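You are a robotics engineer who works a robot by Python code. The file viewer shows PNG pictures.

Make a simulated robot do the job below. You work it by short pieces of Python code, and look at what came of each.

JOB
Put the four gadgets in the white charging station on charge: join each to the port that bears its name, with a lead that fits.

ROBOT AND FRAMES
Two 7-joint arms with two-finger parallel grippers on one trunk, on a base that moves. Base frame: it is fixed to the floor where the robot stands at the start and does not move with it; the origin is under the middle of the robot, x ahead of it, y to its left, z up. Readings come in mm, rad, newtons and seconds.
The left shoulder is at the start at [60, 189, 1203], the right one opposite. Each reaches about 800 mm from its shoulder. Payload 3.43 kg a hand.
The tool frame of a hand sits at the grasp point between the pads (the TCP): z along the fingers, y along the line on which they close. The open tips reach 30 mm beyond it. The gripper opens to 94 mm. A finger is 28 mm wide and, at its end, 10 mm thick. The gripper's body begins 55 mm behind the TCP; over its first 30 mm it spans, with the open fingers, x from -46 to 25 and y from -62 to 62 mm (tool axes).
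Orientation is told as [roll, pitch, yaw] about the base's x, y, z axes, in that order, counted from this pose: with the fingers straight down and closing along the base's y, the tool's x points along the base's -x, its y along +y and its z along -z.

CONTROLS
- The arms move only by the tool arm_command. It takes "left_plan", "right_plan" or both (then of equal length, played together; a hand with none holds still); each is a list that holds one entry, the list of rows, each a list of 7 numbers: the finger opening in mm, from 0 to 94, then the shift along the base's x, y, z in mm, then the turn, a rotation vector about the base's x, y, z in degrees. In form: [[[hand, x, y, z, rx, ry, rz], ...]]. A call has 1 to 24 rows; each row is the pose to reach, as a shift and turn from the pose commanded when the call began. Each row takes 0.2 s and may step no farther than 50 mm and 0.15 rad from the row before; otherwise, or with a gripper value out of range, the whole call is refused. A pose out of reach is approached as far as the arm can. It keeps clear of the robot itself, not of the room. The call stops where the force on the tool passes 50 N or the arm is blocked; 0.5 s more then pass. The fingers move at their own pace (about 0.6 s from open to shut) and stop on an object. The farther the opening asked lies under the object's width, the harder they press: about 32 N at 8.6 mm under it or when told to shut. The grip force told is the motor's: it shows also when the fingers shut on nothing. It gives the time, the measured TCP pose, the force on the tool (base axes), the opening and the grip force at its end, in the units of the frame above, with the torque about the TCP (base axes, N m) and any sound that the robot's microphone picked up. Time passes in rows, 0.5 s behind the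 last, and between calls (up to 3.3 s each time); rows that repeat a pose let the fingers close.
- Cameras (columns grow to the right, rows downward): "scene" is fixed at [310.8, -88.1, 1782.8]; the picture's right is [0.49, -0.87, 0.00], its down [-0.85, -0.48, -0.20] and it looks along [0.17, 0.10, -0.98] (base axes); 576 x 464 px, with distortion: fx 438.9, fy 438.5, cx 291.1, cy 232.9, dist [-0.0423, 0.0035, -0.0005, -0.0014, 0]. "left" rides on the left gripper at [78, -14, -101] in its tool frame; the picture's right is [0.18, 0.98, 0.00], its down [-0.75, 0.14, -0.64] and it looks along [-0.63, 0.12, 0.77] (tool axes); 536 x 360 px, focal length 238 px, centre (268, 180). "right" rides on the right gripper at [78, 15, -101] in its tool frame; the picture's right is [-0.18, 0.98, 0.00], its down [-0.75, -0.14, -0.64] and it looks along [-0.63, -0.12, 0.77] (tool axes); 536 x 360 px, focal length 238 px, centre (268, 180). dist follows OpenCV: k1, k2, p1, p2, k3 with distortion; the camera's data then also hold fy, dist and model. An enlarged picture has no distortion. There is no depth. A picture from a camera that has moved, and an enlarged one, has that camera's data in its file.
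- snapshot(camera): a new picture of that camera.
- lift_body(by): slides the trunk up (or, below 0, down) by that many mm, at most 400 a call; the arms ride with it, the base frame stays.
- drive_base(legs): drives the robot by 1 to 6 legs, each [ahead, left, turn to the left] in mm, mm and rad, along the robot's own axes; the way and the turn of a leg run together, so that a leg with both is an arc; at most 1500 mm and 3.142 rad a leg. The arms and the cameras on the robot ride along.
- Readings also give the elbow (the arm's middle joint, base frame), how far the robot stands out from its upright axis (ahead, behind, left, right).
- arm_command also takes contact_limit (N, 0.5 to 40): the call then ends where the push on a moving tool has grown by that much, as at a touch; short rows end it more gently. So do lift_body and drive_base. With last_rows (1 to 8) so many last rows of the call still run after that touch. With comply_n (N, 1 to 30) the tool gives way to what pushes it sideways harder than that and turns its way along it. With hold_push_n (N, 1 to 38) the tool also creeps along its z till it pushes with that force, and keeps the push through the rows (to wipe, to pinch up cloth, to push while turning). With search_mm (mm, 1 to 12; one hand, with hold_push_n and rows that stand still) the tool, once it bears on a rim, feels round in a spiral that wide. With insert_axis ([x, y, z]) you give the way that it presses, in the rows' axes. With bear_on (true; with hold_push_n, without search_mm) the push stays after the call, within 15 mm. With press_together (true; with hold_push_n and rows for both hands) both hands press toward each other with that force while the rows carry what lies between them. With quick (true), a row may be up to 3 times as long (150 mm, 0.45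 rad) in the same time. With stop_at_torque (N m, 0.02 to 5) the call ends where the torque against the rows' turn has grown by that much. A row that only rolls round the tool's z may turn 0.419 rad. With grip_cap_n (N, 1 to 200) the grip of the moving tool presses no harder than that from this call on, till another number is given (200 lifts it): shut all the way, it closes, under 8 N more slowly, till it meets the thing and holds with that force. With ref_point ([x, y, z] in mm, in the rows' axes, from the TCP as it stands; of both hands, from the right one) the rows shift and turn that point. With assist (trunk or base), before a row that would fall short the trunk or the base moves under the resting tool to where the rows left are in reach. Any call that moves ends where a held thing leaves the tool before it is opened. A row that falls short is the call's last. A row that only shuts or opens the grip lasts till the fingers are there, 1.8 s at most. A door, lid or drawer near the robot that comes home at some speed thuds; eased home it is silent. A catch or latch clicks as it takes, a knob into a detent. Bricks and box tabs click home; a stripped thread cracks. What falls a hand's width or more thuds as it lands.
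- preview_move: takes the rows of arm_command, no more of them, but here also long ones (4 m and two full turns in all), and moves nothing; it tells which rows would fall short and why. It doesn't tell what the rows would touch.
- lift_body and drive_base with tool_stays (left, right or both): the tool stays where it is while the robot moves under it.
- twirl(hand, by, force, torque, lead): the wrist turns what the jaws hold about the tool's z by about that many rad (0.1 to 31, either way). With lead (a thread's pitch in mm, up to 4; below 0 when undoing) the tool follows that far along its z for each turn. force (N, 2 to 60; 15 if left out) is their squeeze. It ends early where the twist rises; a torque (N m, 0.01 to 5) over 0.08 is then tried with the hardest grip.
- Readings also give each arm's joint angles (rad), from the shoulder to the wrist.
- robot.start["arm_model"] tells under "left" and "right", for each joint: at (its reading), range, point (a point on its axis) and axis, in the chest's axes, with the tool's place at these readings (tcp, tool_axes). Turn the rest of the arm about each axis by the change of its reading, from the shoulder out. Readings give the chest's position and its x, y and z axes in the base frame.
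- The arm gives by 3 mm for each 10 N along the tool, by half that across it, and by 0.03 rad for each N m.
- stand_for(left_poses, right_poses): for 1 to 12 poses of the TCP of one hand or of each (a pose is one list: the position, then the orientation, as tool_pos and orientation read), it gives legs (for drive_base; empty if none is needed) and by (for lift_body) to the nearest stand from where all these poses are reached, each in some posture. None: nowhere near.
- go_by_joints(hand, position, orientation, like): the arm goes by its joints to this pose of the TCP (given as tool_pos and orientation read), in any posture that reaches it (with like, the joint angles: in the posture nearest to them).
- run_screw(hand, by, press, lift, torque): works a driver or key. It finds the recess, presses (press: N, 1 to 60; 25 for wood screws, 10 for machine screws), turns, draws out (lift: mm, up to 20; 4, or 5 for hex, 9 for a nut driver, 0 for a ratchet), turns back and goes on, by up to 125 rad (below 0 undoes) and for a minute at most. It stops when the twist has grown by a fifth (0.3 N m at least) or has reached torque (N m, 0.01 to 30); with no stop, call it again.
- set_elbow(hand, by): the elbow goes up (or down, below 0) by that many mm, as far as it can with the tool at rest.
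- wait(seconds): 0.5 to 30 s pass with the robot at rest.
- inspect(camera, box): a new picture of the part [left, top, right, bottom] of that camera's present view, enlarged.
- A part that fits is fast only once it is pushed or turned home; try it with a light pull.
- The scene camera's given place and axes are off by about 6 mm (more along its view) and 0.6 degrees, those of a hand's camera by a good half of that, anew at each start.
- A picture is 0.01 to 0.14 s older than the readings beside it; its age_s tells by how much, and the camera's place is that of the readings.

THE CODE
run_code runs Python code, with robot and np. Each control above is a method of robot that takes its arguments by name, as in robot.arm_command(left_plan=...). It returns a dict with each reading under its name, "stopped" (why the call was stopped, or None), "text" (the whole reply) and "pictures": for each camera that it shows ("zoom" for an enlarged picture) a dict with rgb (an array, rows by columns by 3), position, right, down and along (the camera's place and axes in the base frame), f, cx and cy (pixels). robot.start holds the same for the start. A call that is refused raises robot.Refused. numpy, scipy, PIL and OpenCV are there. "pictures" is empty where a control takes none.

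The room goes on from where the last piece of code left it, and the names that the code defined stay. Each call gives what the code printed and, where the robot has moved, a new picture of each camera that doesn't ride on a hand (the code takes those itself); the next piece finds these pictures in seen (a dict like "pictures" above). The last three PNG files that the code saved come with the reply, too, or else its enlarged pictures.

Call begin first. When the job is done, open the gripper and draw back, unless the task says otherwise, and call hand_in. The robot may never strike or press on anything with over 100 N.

Request:
begin()

```text
The code runs in /workdir/runs/start0.
clock: 0.0
left_tool_pos: [392.9, 126.5, 1049.1]
left_orientation: [-0.002, 0.0, 0.0]
left_wrist_force: [-0.6, 0.2, 0.9]
left_moment: [0.01, -0.04, 0.01]
left_gripper_width: 94.0
left_grasp_force: 0.1
left_joint angles: [-0.183, 0.234, 0.424, 1.904, 0.002, 0.578, 0.18]
left_elbow: [217.4, 158.4, 1462.3]
right_tool_pos: [317.5, -147.2, 1026.4]
right_orientation: [-0.001, 0.004, 0.002]
right_wrist_force: [0.1, -0.2, 0.5]
right_moment: [-0.01, 0.05, 0.01]
right_gripper_width: 93.8
right_grasp_force: 0.1
right_joint angles: [-0.159, -0.014, 0.667, 2.086, 0.0, 0.403, 0.159]
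right_elbow: [178.7, -171.0, 1466.5]
trunk travel left (down, up): [-775.0, 215.0]
robot x, y, heading: [-0.5, -1.3, -0.001]
stands out: [442.0, 230.0, 265.0, 264.0]
chest position: [1.7, 0.7, 1202.0]
chest axes: [[1.0, 0.0, -0.0011], [0.0, 1.0, 0.0001], [0.0011, -0.0001, 1.0]]
at 0 s; pictures: scene
```

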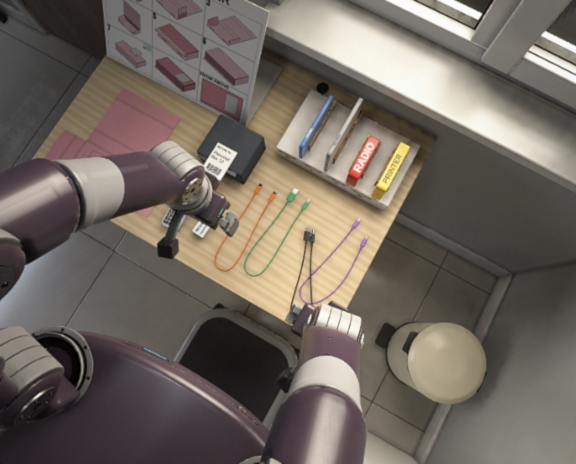

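```python
from PIL import Image
import cv2, json
print(robot.start.keys())
print(robot.start['arm_model'])
def sv(p,name,k=1):
    im=Image.fromarray(np.asarray(p['rgb']).astype(np.uint8))
    if k!=1: im=im.resize((int(im.width*k),int(im.height*k)),Image.LANCZOS)
    im.save(name)
r=robot.inspect(camera='scene',box=[260,70,440,230]); z1=r['pictures']['zoom']; sv(z1,'a.png')
print({k:v for k,v in z1.items() if k!='rgb'}, z1['rgb'].shape)
r=robot.inspect(camera='scene',box=[200,170,380,320]); z2=r['pictures']['zoom']; sv(z2,'b.png')
l=robot.snapshot(camera='left')['pictures']['left']; rr=robot.snapshot(camera='right')['pictures']['right']
sv({'rgb':np.vstack([l['rgb'],rr['rgb']])},'c.png',1.6)
print({k:v for k,v in l.items() if k!='rgb'})
```

```text
dict_keys(['stopped', 'text', 'clock', 'left_tool_pos', 'left_orientation', 'left_wrist_force', 'left_moment', 'left_gripper_width', 'left_grasp_force', 'left_joint angles', 'left_elbow', 'right_tool_pos', 'right_orientation', 'right_wrist_force', 'right_moment', 'right_gripper_width', 'right_grasp_force', 'right_joint angles', 'right_elbow', 'trunk travel left (down, up)', 'robot x, y, heading', 'stands out', 'chest position', 'chest axes', 'pictures', 'arm_model'])
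{'left': {'at': [-0.18274, 0.23457, 0.42464, 1.90433, 0.00262, 0.57701, 0.18012], 'range': [[-2.25147, 2.25147], [-0.31416, 2.70526], [-0.45379, 1.65806], [0.03491, 2.56563], [-2.86234, 2.86234], [-2.00713, 0.95993], [-3.00197, 3.00197]], 'point': [[58.8, 188.9, -99.5], [58.6, 188.9, 0.5], [94.7, 182.2, 154.9], [217.2, 159.6, 259.3], [292.3, 145.7, 205.9], [391.3, 127.4, 51.9], [391.5, 127.3, -18.1]], 'axis': [[-0.0011, 0.0001, 1.0], [0.1818, 0.9833, 0.0001], [0.1818, 0.9833, 0.0001], [0.1818, 0.9833, 0.0001], [-0.5383, 0.0994, 0.8369], [0.1796, 0.9837, -0.0013], [-0.0019, 0.0017, 1.0]], 'slides': [False, False, False, False, False, False, False], 'tcp': [391.7, 127.1, -153.1], 'tool_axes': [[-1.0, 0.0004, -0.0019], [0.0004, 1.0, -0.0017], [0.0019, -0.0017, -1.0]]}, 'right': {'at': [-0.15882, -0.01484, 0.66654, 2.08637, -0.00017, 0.40317, 0.159], 'range': [[-2.25147, 2.25147], [-0.31416, 2.70526], [-0.45379, 1.65806], [0.03491, 2.56563], [-2.86234, 2.86234], [-2.00713, 0.95993], [-3.00197, 3.00197]], 'point': [[58.8, -188.8, -99.5], [58.6, -188.7, 0.5], [56.1, -189.1, 159.2], [178.3, -169.5, 264.5], [243.5, -159.1, 198.6], [314.9, -147.7, 29.5], [315.0, -147.7, -40.5]], 'axis': [[0.0011, -0.0001, -1.0], [-0.1581, 0.9874, -0.0002], [-0.1581, 0.9874, -0.0002], [-0.1581, 0.9874, -0.0002], [0.3886, 0.062, -0.9193], [-0.1583, 0.9874, -0.0003], [0.0013, -0.0001, -1.0]], 'slides': [False, False, False, False, False, False, False], 'tcp': [315.2, -147.7, -175.5], 'tool_axes': [[-1.0, 0.0, -0.0013], [0.0, 1.0, -0.0001], [0.0013, -0.0001, -1.0]]}}
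{'position': array([ 310.8,  -88.1, 1782.8]), 'right': array([ 0.4918, -0.8707,  0.    ]), 'down': array([-0.8534, -0.4821, -0.1983]), 'along': array([ 0.1727,  0.0975, -0.9801]), 'f': 1248.2, 'cx': 117.8, 'cy': 468.9, 'age_s': 0.101} (461, 576, 3)
{'position': array([ 316.8,  113.1, 1149.8]), 'right': array([-0.183 ,  0.9831, -0.0023]), 'down': array([0.7543, 0.1419, 0.641 ]), 'along': array([ 0.6306,  0.1155, -0.7675]), 'f': 237.8, 'cx': 268.0, 'cy': 180.0, 'age_s': 0.082}
at 0 s; pictures: a.png, b.png, c.png
```

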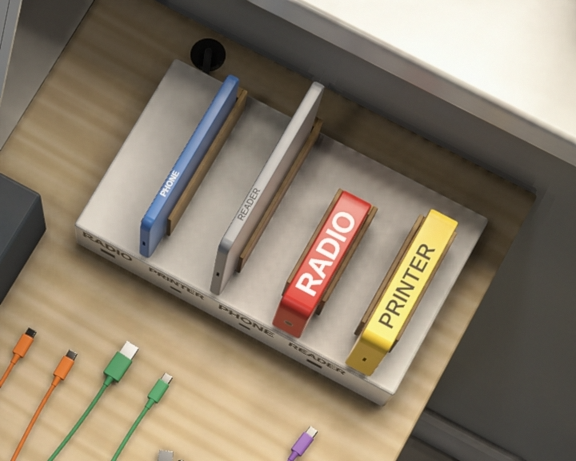

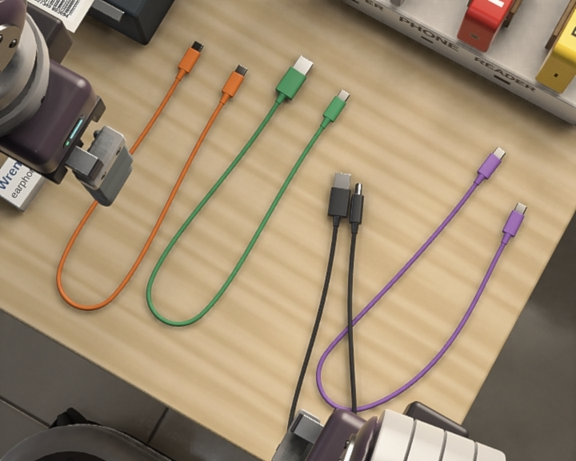

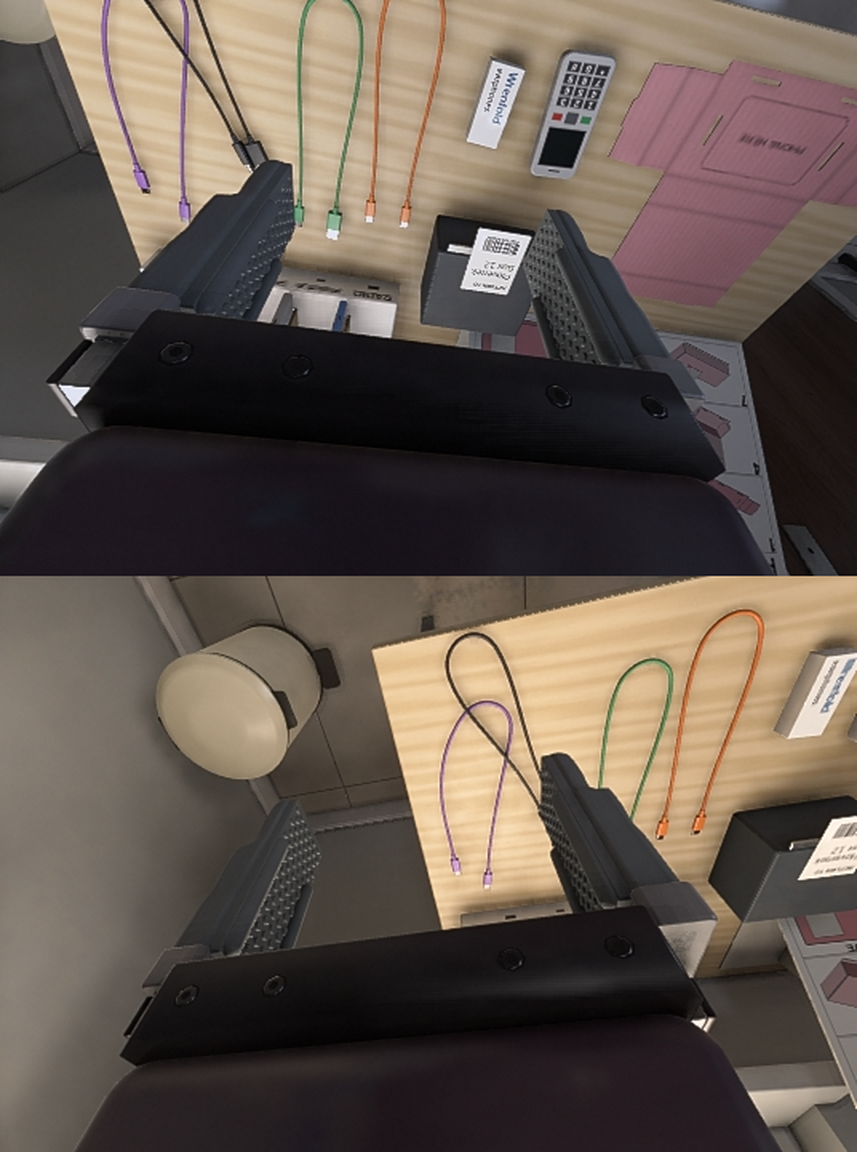

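```python
def zoom(cam,box,name=None):
    z=robot.inspect(camera=cam,box=list(map(int,box)))['pictures']['zoom']
    if name: sv(z,name,1.5)
    return z
za=zoom('scene',[270,120,350,190],'a.png')
zb=zoom('scene',[320,150,400,220],'b.png')
zc=zoom('scene',[245,175,325,250],'c.png')
```

```text
at 0 s; pictures: a.png, b.png, c.png
```

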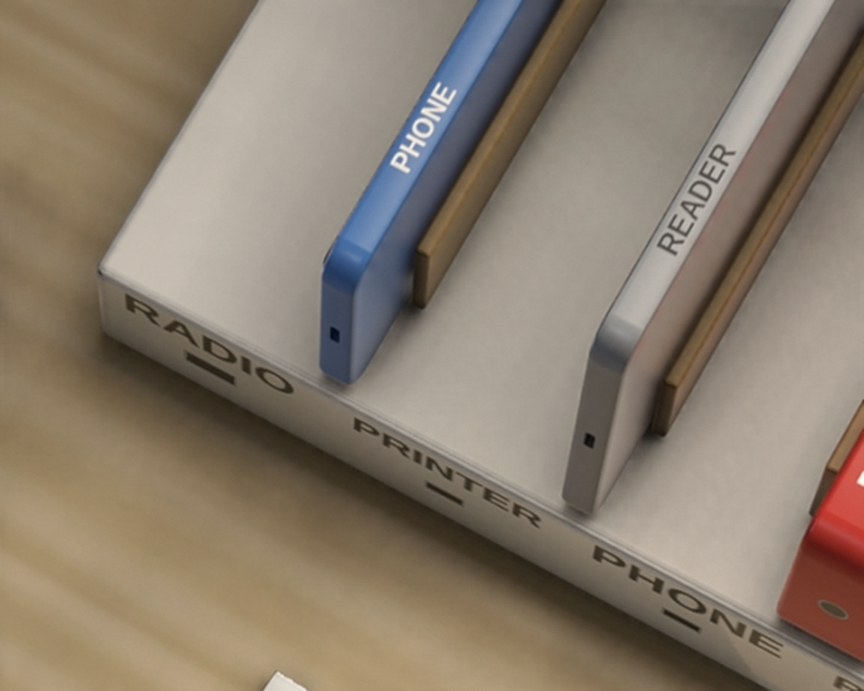

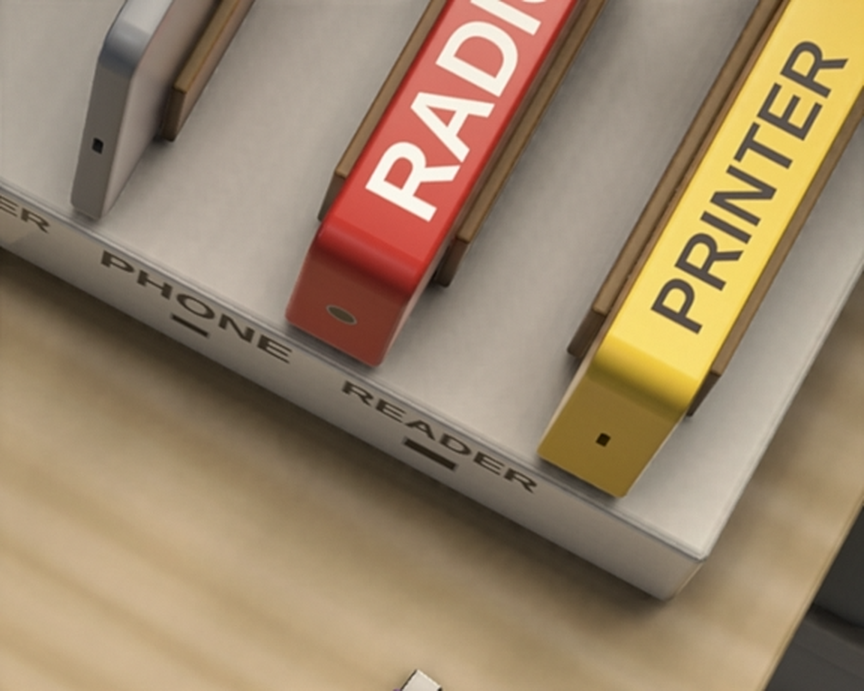

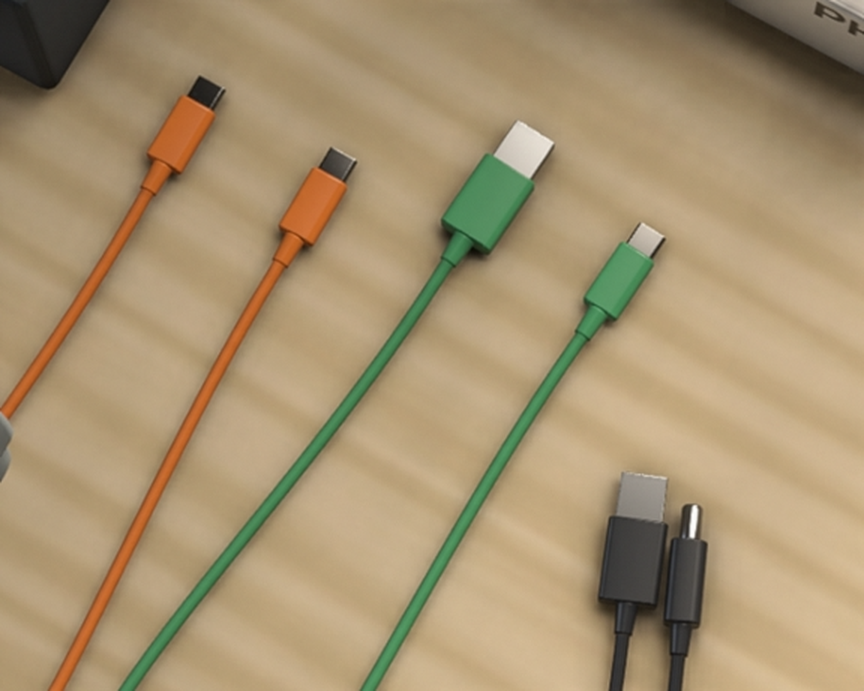

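```python
from scipy.spatial.transform import Rotation as Rot
np.set_printoptions(precision=2,suppress=True,linewidth=160)
R0=np.diag([-1.,1,-1])
def ori2R(o): return Rot.from_euler('xyz',o).as_matrix()@R0
def R2ori(R): return Rot.from_matrix(R@R0.T).as_euler('xyz')
def ray(p,u,v):
    x=(u-p['cx'])/p['f']; y=(v-p['cy'])/p.get('fy',p['f'])
    if 'dist' in p:
        K=np.array([[p['f'],0,p['cx']],[0,p.get('fy',p['f']),p['cy']],[0,0,1]])
        x,y=cv2.undistortPoints(np.array([[[u,v]]],float),K,np.array(p['dist'],float))[0,0]
    d=np.array(p['along'])+x*np.array(p['right'])+y*np.array(p['down'])
    return np.array(p['position'],float),d/np.linalg.norm(d)
def tri(*rays):
    A=np.zeros((3,3));b=np.zeros(3)
    for o,d in rays:
        M=np.eye(3)-np.outer(d,d);A+=M;b+=M@o
    X=np.linalg.solve(A,b)
    return X,[float(np.linalg.norm(np.cross(X-o,d))) for o,d in rays]
def onplane(r,val,ax=2):
    o,d=r; return o+d*(val-o[ax])/d[ax]
def proj(p,X):
    q=np.array(X)-p['position']; z=q@p['along']
    return np.array([p['cx']+p['f']*(q@p['right'])/z,p['cy']+p.get('fy',p['f'])*(q@p['down'])/z])
print(robot.start['pictures']['scene'].keys())
k=1.6
for nm,(a,b,c) in dict(o1=((198,46),(404/k,224/k),(697/k,(836-576)/k)),o2=((241,70),(370/k,220/k),(662/k,(840-576)/k)),p1=((501,151),(184/k,219/k),(488/k,(889-576)/k))).items():
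    print(nm,tri(ray(z2,*a),ray(l,*b),ray(rr,*c)))
print(robot.wait(seconds=0.5)['text'])
```

```text
dict_keys(['position', 'right', 'down', 'along', 'f', 'cx', 'cy', 'fy', 'dist', 'model', 'age_s', 'rgb'])
o1 (array([555.3 , 130.44, 758.34]), [7.177109079680267, 8.361442543817041, 3.345175525820516])
o2 (array([554.53,  90.53, 759.92]), [7.153465444159182, 7.1264454843993015, 2.001772663942121])
p1 (array([ 591.82, -119.57,  765.98]), [9.870938285540017, 9.12531045409657, 2.0374647501591356])
clock: 0.5
left_tool_pos: [392.7, 126.9, 1049.3]
left_orientation: [-0.002, 0.002, 0.0]
left_wrist_force: [-0.6, 0.6, 1.0]
left_mean force: [0.16, 0.55, -0.17]
left_moment: [0.01, 0.0, 0.02]
left_gripper_width: 94.0
left_grasp_force: 0.0
left_joint angles: [-0.182, 0.234, 0.424, 1.904, 0.003, 0.579, 0.178]
left_elbow: [220.0, 160.0, 1462.2]
right_tool_pos: [317.4, -146.8, 1026.7]
right_orientation: [-0.001, 0.004, 0.002]
right_wrist_force: [0.0, 0.0, 0.1]
right_mean force: [-0.27, -0.02, 0.13]
right_moment: [0.02, -0.03, 0.02]
right_gripper_width: 93.8
right_grasp_force: 0.2
right_joint angles: [-0.161, -0.016, 0.665, 2.086, 0.0, 0.405, 0.161]
right_elbow: [182.0, -166.7, 1468.0]
trunk travel left (down, up): [-775.0, 215.0]
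robot x, y, heading: [-0.5, -1.3, -0.001]
stands out: [442.0, 230.0, 265.0, 264.0]
chest position: [1.6, 0.7, 1202.0]
chest axes: [[1.0, 0.0, -0.0011], [0.0, 1.0, 0.0], [0.0011, 0.0, 1.0]]
at 1 s; pictures: scene
```

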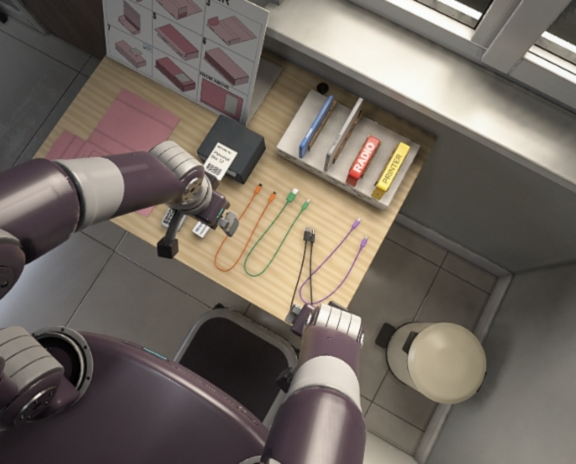

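```python
S=seen['scene']
for nm,uv,z in [('st FR bottom',(385,404),755),('st FL bottom',(77,245),755)]:
    print(nm,onplane(ray(z1,*uv),z))
for nm,uv,z in [('st FR top',(395,393),790),('st FL top',(76,226),790),('st BL top',(176,60),790),('st BR top',(488,217),790),('phone top front',(145,222),860),('printer top front',(380,340),860)]:
    print(nm,onplane(ray(z1,*uv),z))
for nm,uv,z in [('table FR',(330,348),755),('table BR',(437,137),755),('table front',(150,245),755),('blackbox',(245,183),755),('blackbox top',(264,138),820),('blackbox top2',(243,170),820),('sill',(400,105),950),('bin',(447,362),400),('poster',(247,125),755)]:
    print(nm,onplane(ray(S,*uv),z))
for nm,uv in dict(o1=(198,46),o2=(241,70),gA=(304,60),gC=(345,93),kA=(342,174),kB=(359,184),p1=(501,151),p2=(522,206),oloop=(85,308),gloop=(180,324),ploop=(350,410)).items():
    print(nm,onplane(ray(z2,*uv),758))
```

```text
st FR bottom [ 652.43 -155.74  755.  ]
st FL bottom [647.81 143.07 755.  ]
st FR top [ 653.15 -156.35  790.  ]
st FL top [650.66 144.39 790.  ]
st BL top [826.32 144.97 790.  ]
st BR top [ 829.11 -155.1   790.  ]
phone top front [656.26  82.45 860.  ]
printer top front [ 660.97 -122.35  860.  ]
table FR [ 302.46 -194.73  755.  ]
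table BR [ 887.56 -184.82  755.  ]
table front [300.82 292.43 755.  ]
blackbox [545.01 173.67 755.  ]
blackbox top [647.08 174.71 820.  ]
blackbox top2 [554.92 177.16 820.  ]
sill [804.17 -68.81 950.  ]
bin [ 437.75 -565.51  400.  ]
poster [679.11 247.46 755.  ]
o1 [558.93 137.13 758.  ]
o2 [558.54  97.39 758.  ]
gA [590.35  57.88 758.  ]
gC [582.61  16.31 758.  ]
kA [524.1  -13.45 758.  ]
kB [523.64 -28.87 758.  ]
p1 [ 601.57 -113.06  758.  ]
p2 [ 570.69 -147.7   758.  ]
oloop [335.45 107.   758.  ]
gloop [360.66  37.43 758.  ]
ploop [ 367.74 -107.13  758.  ]
at 1 s; pictures: none, as the robot has not moved
```

```python
last=robot.wait(seconds=0.5)
GR={'left':94.,'right':94.}
def upd(r):
    global last
    if 'left_tool_pos' in r: last=r
    return r
def P(h): return np.array(last[h+'_tool_pos'],float)
def RR(h): return ori2R(last[h+'_orientation'])
def st(h,r=None):
    r=r or last
    print(h,'pos',np.array(r[h+'_tool_pos']),'ori',np.degrees(r[h+'_orientation']),'F',np.array(r.get(h+'_mean force',r[h+'_wrist_force'])),'M',np.array(r[h+'_moment']),'w',r[h+'_gripper_width'],'gf',r[h+'_grasp_force'],'stopped',r['stopped'],'t',r['clock'])
def Rt(pitch=0,yaw=0,roll=0):
    # pitch>0: fingers point forward; then roll about base x; then yaw
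    return (Rot.from_euler('z',yaw,degrees=True)*Rot.from_euler('x',roll,degrees=True)*Rot.from_euler('y',-pitch,degrees=True)).as_matrix()@R0
def rows_for(d,rv,g,step=30,rstep=0.12,n=None,ease=True):
    d=np.array(d,float);rv=np.array(rv,float)
    if n is None: n=int(max(1,np.ceil(np.linalg.norm(d)/step),np.ceil(np.linalg.norm(rv)/rstep)))
    return [[g,*(d*i/n),*np.degrees(rv*i/n)] for i in range(1,n+1)]
def cmd(h,rows,**kw):
    rows=[[float(x) for x in r] for r in rows]
    GR[h]=rows[-1][0]
    return upd(robot.arm_command(**{h+'_plan':[rows]},**kw))
def rel(h,d=(0,0,0),rv=(0,0,0),g=None,step=30,rstep=0.12,hold=0,quiet=False,**kw):
    g=GR[h] if g is None else g
    d=np.array(d,float);rv=np.array(rv,float)
    n=int(max(1,np.ceil(np.linalg.norm(d)/step),np.ceil(np.linalg.norm(rv)/rstep)))
    k=int(np.ceil(n/(24-hold)))
    for j in range(k):
        rows=rows_for(d/k,rv/k,g,n=int(np.ceil(n/k)))
        if j==k-1: rows+= [rows[-1]]*hold
        r=cmd(h,rows,**kw)
        if r['stopped']: break
    if not quiet or r['stopped']: st(h)
    return r
def delta(h,pos=None,R=None):
    d=np.zeros(3) if pos is None else np.array(pos,float)-P(h)
    rv=np.zeros(3) if R is None else Rot.from_matrix(R@RR(h).T).as_rotvec()
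    return d,rv
def move(h,pos=None,R=None,**kw):
    d,rv=delta(h,pos,R); return rel(h,d,rv,**kw)
def prev(h,pos=None,R=None):
    d,rv=delta(h,pos,R)
    n=int(min(24,max(1,np.ceil(np.linalg.norm(d)/30),np.ceil(np.linalg.norm(rv)/0.12))))
    print(robot.preview_move(**{h+'_plan':[[[float(x) for x in r] for r in rows_for(d,rv,GR[h],n=n)]]})['text'])
def snap(c,name=None,k=1.6):
    p=robot.snapshot(camera=c)['pictures'][c]
    if name: sv(p,name,k)
    return p
prev('right',[560,-40,860],Rt(45))
```

```text
every row is in reach
at 1 s; pictures: scene
```

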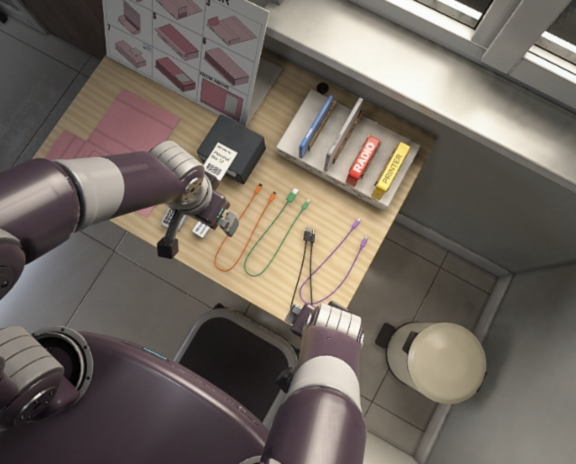

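```python
move('left',[370,290,1060],Rt(0))
move('right',[560,-70,860],Rt(45))
p1=snap('right','a.png')
print(last['text'])
```

```text
left pos [ 371.1  291.3 1060.2] ori [-0.11  0.    0.  ] F [-0.4 -1.   0.4] M [ 0.01  0.01 -0.01] w 94.0 gf 0.0 stopped None t 3.2
right pos [560.6 -70.5 858.4] ori [  0.   -45.03  -0.17] F [-0.2  0.3 -0.3] M [-0.03  0.   -0.01] w 93.8 gf 0.0 stopped None t 6.5
clock: 6.5
left_tool_pos: [370.8, 291.1, 1059.9]
left_orientation: [-0.002, 0.002, 0.0]
left_wrist_force: [0.5, 0.5, 0.4]
left_moment: [-0.03, 0.04, -0.02]
left_gripper_width: 94.0
left_grasp_force: 0.1
left_joint angles: [0.318, 0.237, 0.271, 2.039, 0.003, 0.593, -0.321]
left_elbow: [198.5, 235.5, 1470.9]
right_tool_pos: [560.6, -70.5, 858.4]
right_orientation: [0.0, -0.786, -0.003]
right_wrist_force: [-0.2, 0.3, -0.3]
right_moment: [-0.03, 0.0, -0.01]
right_gripper_width: 93.8
right_grasp_force: 0.0
right_joint angles: [-0.319, 0.559, 1.585, 0.429, -2.264, 0.295, 2.517]
right_elbow: [246.8, -125.8, 1213.3]
right joints allow a turn about the tool's z of: [0.524, -5.934]
trunk travel left (down, up): [-775.0, 215.0]
robot x, y, heading: [-0.5, -1.3, -0.001]
stands out: [592.0, 230.0, 353.0, 271.0]
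chest position: [2.1, 0.6, 1194.2]
chest axes: [[1.0, 0.0, -0.0016], [0.0, 1.0, -0.0006], [0.0016, 0.0006, 1.0]]
at 7 s; pictures: scene, a.png
```

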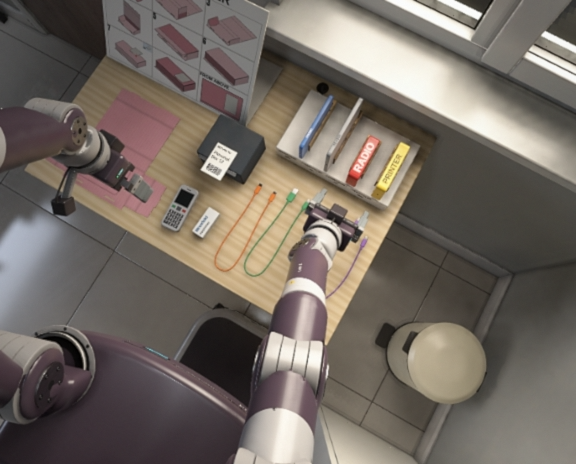

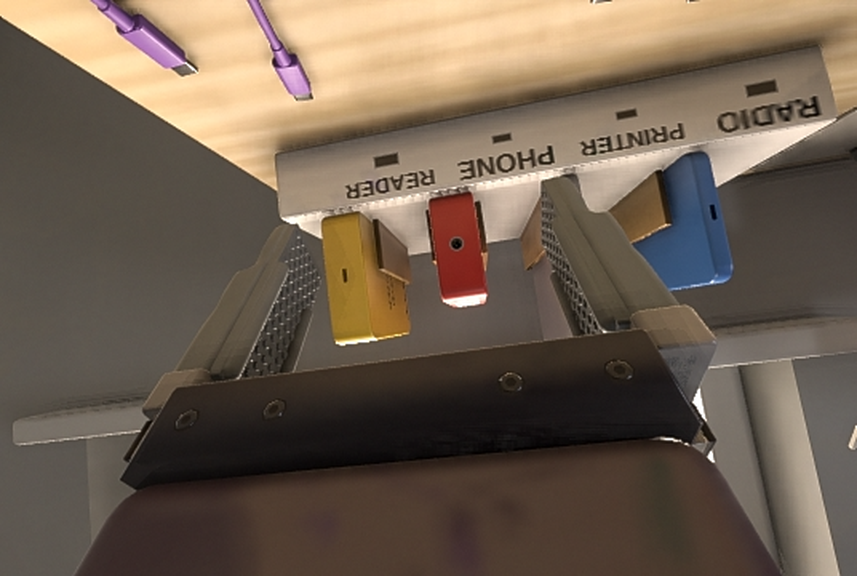

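```python
def zoomf(cam,box,name=None,k=1.5):
    z=robot.inspect(camera=cam,box=list(map(int,box)))['pictures']['zoom']
    if name: sv(z,name,k)
    return z
A1=zoomf('right',[195,80,335,200],'a.png')
A2=zoomf('right',[370,30,510,150],'b.png')
A3=zoomf('right',[220,88,262,116],'c.png')
print(A1['rgb'].shape,A3['rgb'].shape,A3['f'])
```

```text
(360, 536, 3) (360, 536, 3) 3034.6
at 7 s; pictures: a.png, b.png, c.png
```

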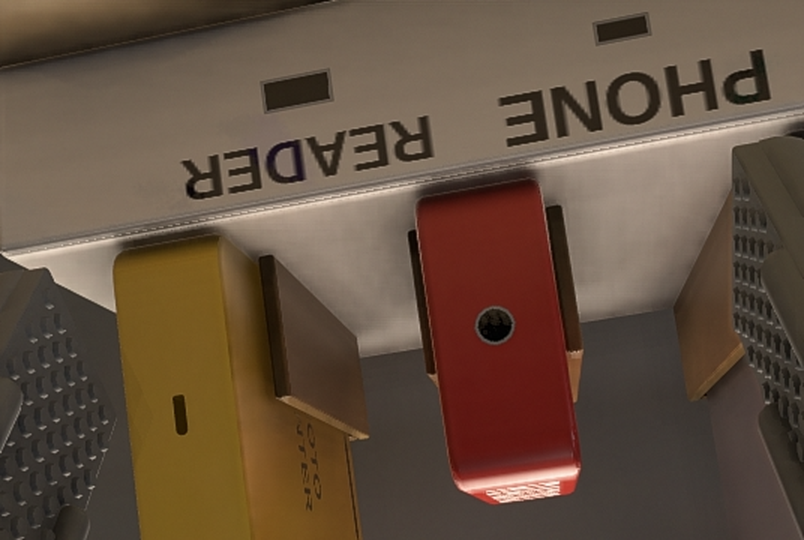

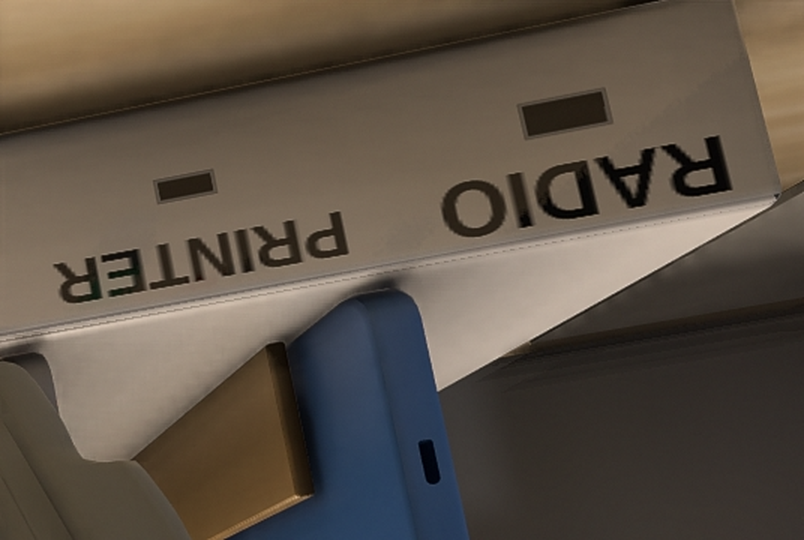

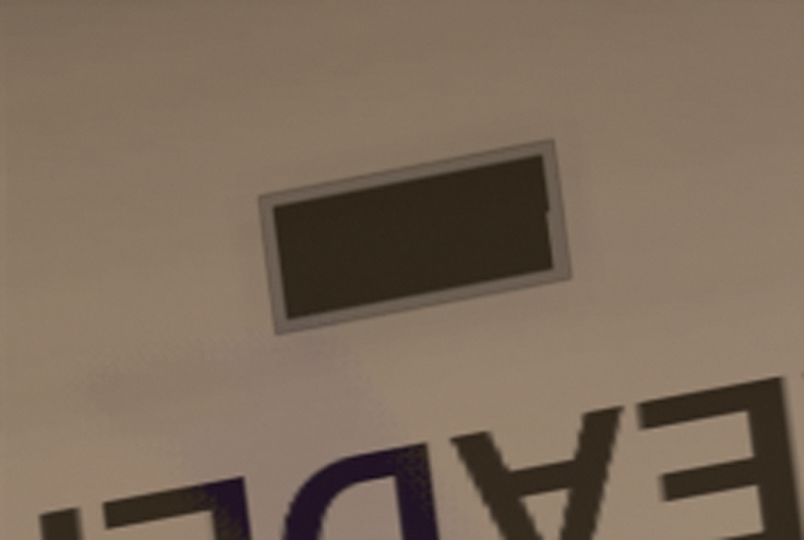

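```python
r=upd(robot.lift_body(by=-130,tool_stays='both'))
print(r['text'])
```

```text
clock: 8.8
left_tool_pos: [370.8, 291.1, 1060.4]
left_orientation: [-0.002, 0.0, 0.0]
left_wrist_force: [0.2, 0.2, 0.1]
left_moment: [0.01, 0.0, -0.01]
left_gripper_width: 94.0
left_grasp_force: 0.0
left_joint angles: [0.318, 0.04, 0.267, 1.904, 0.002, 0.93, -0.319]
left_elbow: [145.2, 215.4, 1398.4]
left hand out of reach, approached as far as the arm can: row 1
right_tool_pos: [561.5, -71.9, 859.6]
right_orientation: [0.002, -0.786, -0.003]
right_wrist_force: [0.9, -0.6, -0.5]
right_moment: [0.01, 0.01, 0.02]
right_gripper_width: 93.8
right_grasp_force: 0.1
right_joint angles: [-0.319, 0.197, 1.499, 0.805, -2.058, 0.257, 2.304]
right_elbow: [235.3, -130.8, 1203.2]
trunk travel left (down, up): [-669.0, 321.0]
robot x, y, heading: [-0.5, -1.3, -0.001]
stands out: [592.0, 230.0, 353.0, 271.0]
chest position: [1.1, 1.3, 1100.0]
chest axes: [[1.0, 0.0, -0.0013], [0.0, 1.0, -0.0006], [0.0013, 0.0006, 1.0]]
at 9 s; pictures: scene
```

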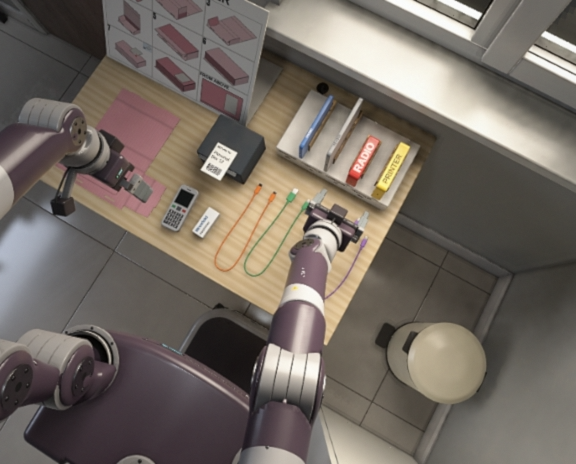

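```python
from scipy import ndimage as ndi
F={}
for nm,(p,uv,x) in dict(sREADER=(A1,(297,91),651),sPHONE=(A1,(622,29),651),sPRINTER=(A2,(185,187),651),sRADIO=(A2,(565,113),651),gPRINTER=(A1,(181,415),658),gRADIO=(A1,(494,325),658),gPHONE=(A2,(429,462),658)).items():
    F[nm]=onplane(ray(p,uv[0]/1.5,uv[1]/1.5),x,0); print(nm,F[nm])
F['gREADER']=onplane(ray(za,589/1.5,440/1.5),657,0); print(F['gREADER'], onplane(ray(za,334/1.5,335/1.5),657,0))
def zoom_at(cam,p,X,half_mm=14,minw=40):
    u,v=proj(p,X); dist=(np.array(X)-p['position'])@p['along']
    H,W=p['rgb'].shape[:2]
    hw=max(minw/2,half_mm*1.5*p['f']/dist); hh=hw*H/W
    u0=int(np.clip(u-hw,0,W-2*hw)); v0=int(np.clip(v-hh,0,H-2*hh))
    if not(0<u<W and 0<v<H): return None
    return robot.inspect(camera=cam,box=[u0,v0,int(u0+2*hw),int(v0+2*hh)])['pictures']['zoom']
def blob(z,X,amin=12,amax=110):
    g=ndi.gaussian_filter(z['rgb'].astype(float).max(2),1.0)
    u,v=proj(z,X); dist=(np.array(X)-z['position'])@z['along']; s=z['f']/dist
    best=None
    for th in np.arange(10,140,4):
        lab,n=ndi.label(g<th)
        for i,sl in enumerate(ndi.find_objects(lab),1):
            m=lab[sl]==i
            if m.sum()/s/s<amin*0.5: continue
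            m=ndi.binary_fill_holes(m); a=m.sum()/s/s
            if a<amin*0.5 or a>amax: continue
            if sl[0].start==0 or sl[1].start==0 or sl[0].stop==g.shape[0] or sl[1].stop==g.shape[1]: continue
            yy,xx=np.nonzero(m); c=np.array([xx.mean()+sl[1].start,yy.mean()+sl[0].start])
            if np.linalg.norm(c-[u,v])/s>7: continue
            M=np.zeros(g.shape,bool);M[sl]=m
            edge=M^ndi.binary_erosion(M)
            gm=ndi.gaussian_gradient_magnitude(g,1)[edge].mean()
            if best is None or gm>best[0]: best=(gm,c,a,M)
    return best
def sheet(ims,name,cols=4,size=(335,225)):
    rows=(len(ims)+cols-1)//cols
    o=np.zeros((rows*size[1],cols*size[0],3),np.uint8)
    for i,im in enumerate(ims):
        o[i//cols*size[1]:(i//cols+1)*size[1],i%cols*size[0]:(i%cols+1)*size[0]]=cv2.resize(np.ascontiguousarray(im).astype(np.uint8),size,interpolation=cv2.INTER_AREA)
    Image.fromarray(o).save(name)
OBS=[]
def observe(cam,names,tag):
    p=snap(cam); ims=[p['rgb']]
    for nm in names:
        z=zoom_at(cam,p,F[nm])
        if z is None: continue
        b=blob(z,F[nm]); im=np.ascontiguousarray(z['rgb']).astype(np.uint8).copy()
        if b:
            OBS.append(dict(cam=cam,tag=tag,nm=nm,uv=b[1],z={k:v for k,v in z.items() if k!='rgb'},area=b[2],tp=P(cam),tR=RR(cam)))
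            cv2.drawMarker(im,tuple(int(round(x)) for x in b[1]),(0,255,0),cv2.MARKER_CROSS,20,1)
            im[b[3]^ndi.binary_erosion(b[3],iterations=2)]=(255,0,255)
        cv2.putText(im,f'{tag} {nm}',(5,30),0,1,(0,255,255),2)
        ims.append(im)
    return ims
ims=observe('right',list(F),'v0'); sheet(ims,'a.png',3)
```

```text
sREADER [651.   -99.09 774.93]
sPHONE [651.   -30.25 774.72]
sPRINTER [651.    38.6  774.48]
sRADIO [651.   107.65 773.97]
gPRINTER [ 658.   -134.79  839.02]
gRADIO [658.   -64.83 830.09]
gPHONE [658.    76.04 835.  ]
[657.    15.44 831.13] [657.    83.08 812.61]
at 9 s; pictures: a.png
```

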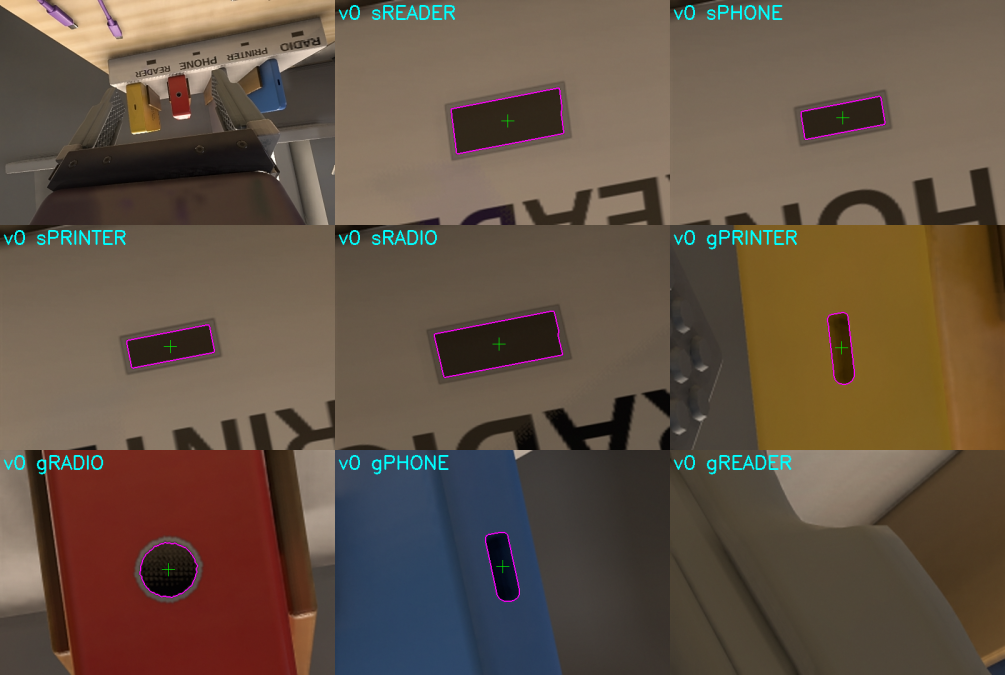

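```python
F['gREADER']=np.array([658,6,853.])
move('right',[575,0,865],Rt(45))
ims=observe('right',list(F),'v1'); sheet(ims,'a.png',3)
move('right',[575,60,875],Rt(40,yaw=-10))
ims=observe('right',list(F),'v2'); sheet(ims,'b.png',3)
move('right',[575,-40,865],Rt(45,yaw=30))
ims=observe('right',list(F),'v3'); sheet(ims,'c.png',3)
print(last['right_joint angles'])
```

```text
right pos [574.4   0.8 864. ] ori [  0.   -45.03  -0.17] F [ 0.4  0.3 -0.8] M [-0.02  0.02  0.02] w 93.8 gf 0.1 stopped None t 9.9
right pos [575.2  60.6 876.4] ori [  0.11 -40.05  -9.85] F [ 0.4 -1.  -0.3] M [ 0.   -0.01 -0.02] w 93.8 gf 0.1 stopped None t 11.1
right pos [574.4 -39.4 864.5] ori [ -0.4  -44.92  30.19] F [ 0.4 -0.6 -0.1] M [ 0.    0.01 -0.06] w 93.8 gf 0.0 stopped None t 13.5
[-0.195, 0.211, 1.662, 0.459, -1.784, -0.232, 1.552]
at 13 s; pictures: scene, a.png, b.png, c.png
```

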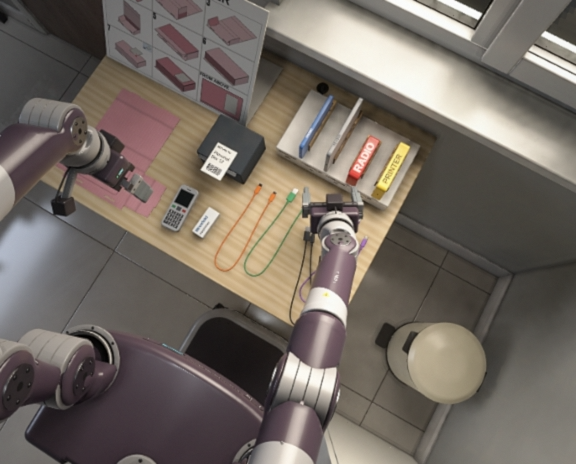

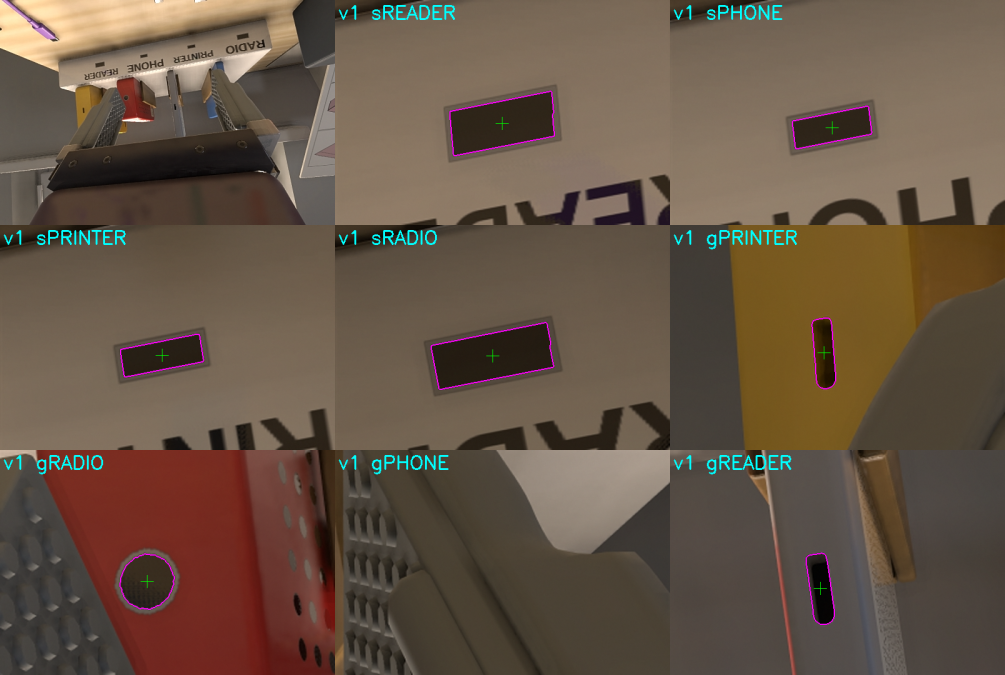

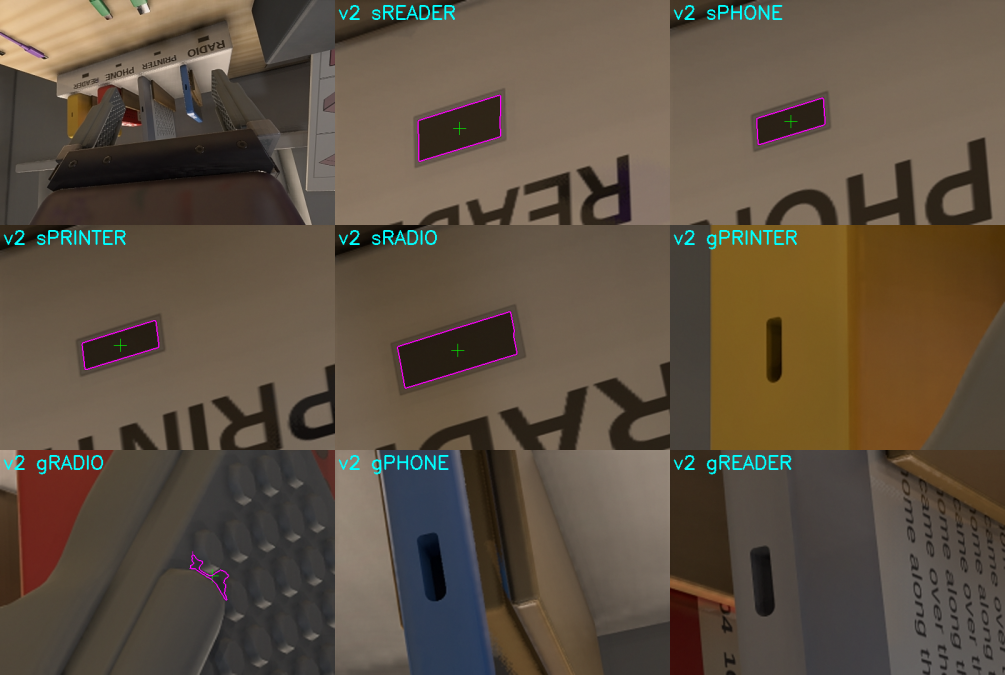

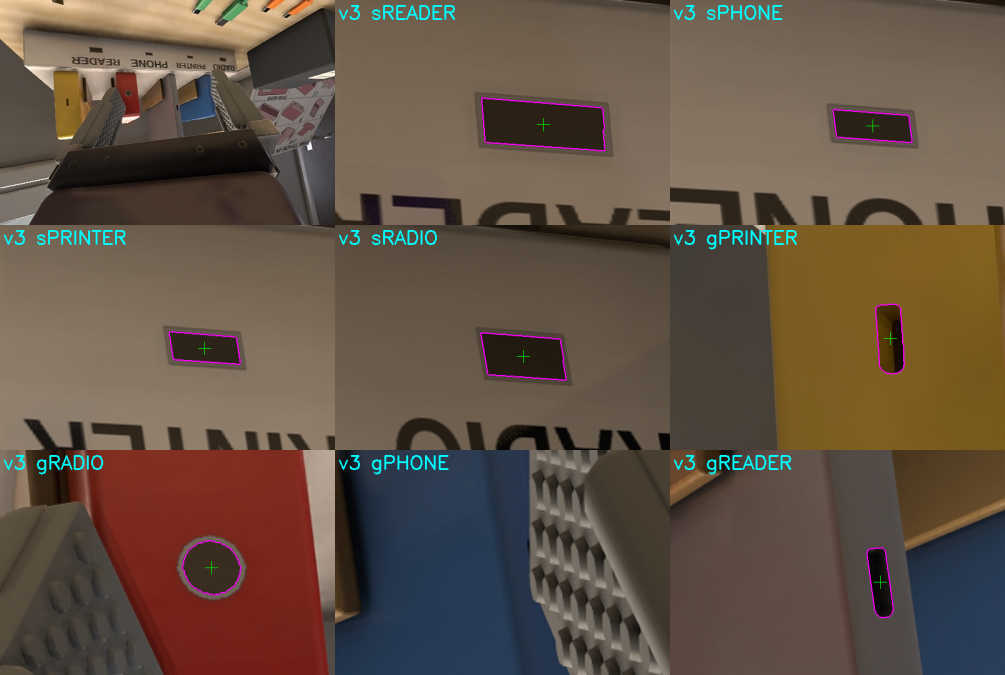

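```python
OBS[:]=[o for o in OBS if not(o['tag']=='v2' and o['nm']=='gRADIO')]
move('right',[595,-20,880],Rt(20))
ims=observe('right',list(F),'v4'); sheet(ims,'a.png',3)
move('right',[570,0,890],Rt(45,roll=35))
ims=observe('right',list(F),'v5'); sheet(ims,'b.png',3)
move('right',[560,-10,890],Rt(55,roll=75))
ims=observe('right',list(F),'v6'); sheet(ims,'c.png',3)
print(last['right_joint angles'])
```

```text
right pos [594.8 -21.  879.6] ori [  0.17 -20.     0.06] F [-0.1 -0.1  0.3] M [ 0.02 -0.02  0.01] w 93.8 gf 0.0 stopped None t 16.6
right pos [568.8  -0.  892.2] ori [ 44.92 -35.12 -29.91] F [ 0.3  0.1 -0.2] M [-0.02 -0.01 -0.01] w 93.8 gf 0.0 stopped None t 18.8
right pos [562.5  -9.3 887.4] ori [ 79.87 -13.52 -53.57] F [ 0.3 -0.8 -0.5] M [ 0.   -0.01  0.04] w 93.8 gf 0.1 stopped None t 20.5
[-0.195, 0.389, 1.655, 0.621, 2.66, 0.969, -1.593]
at 21 s; pictures: scene, a.png, b.png, c.png
```

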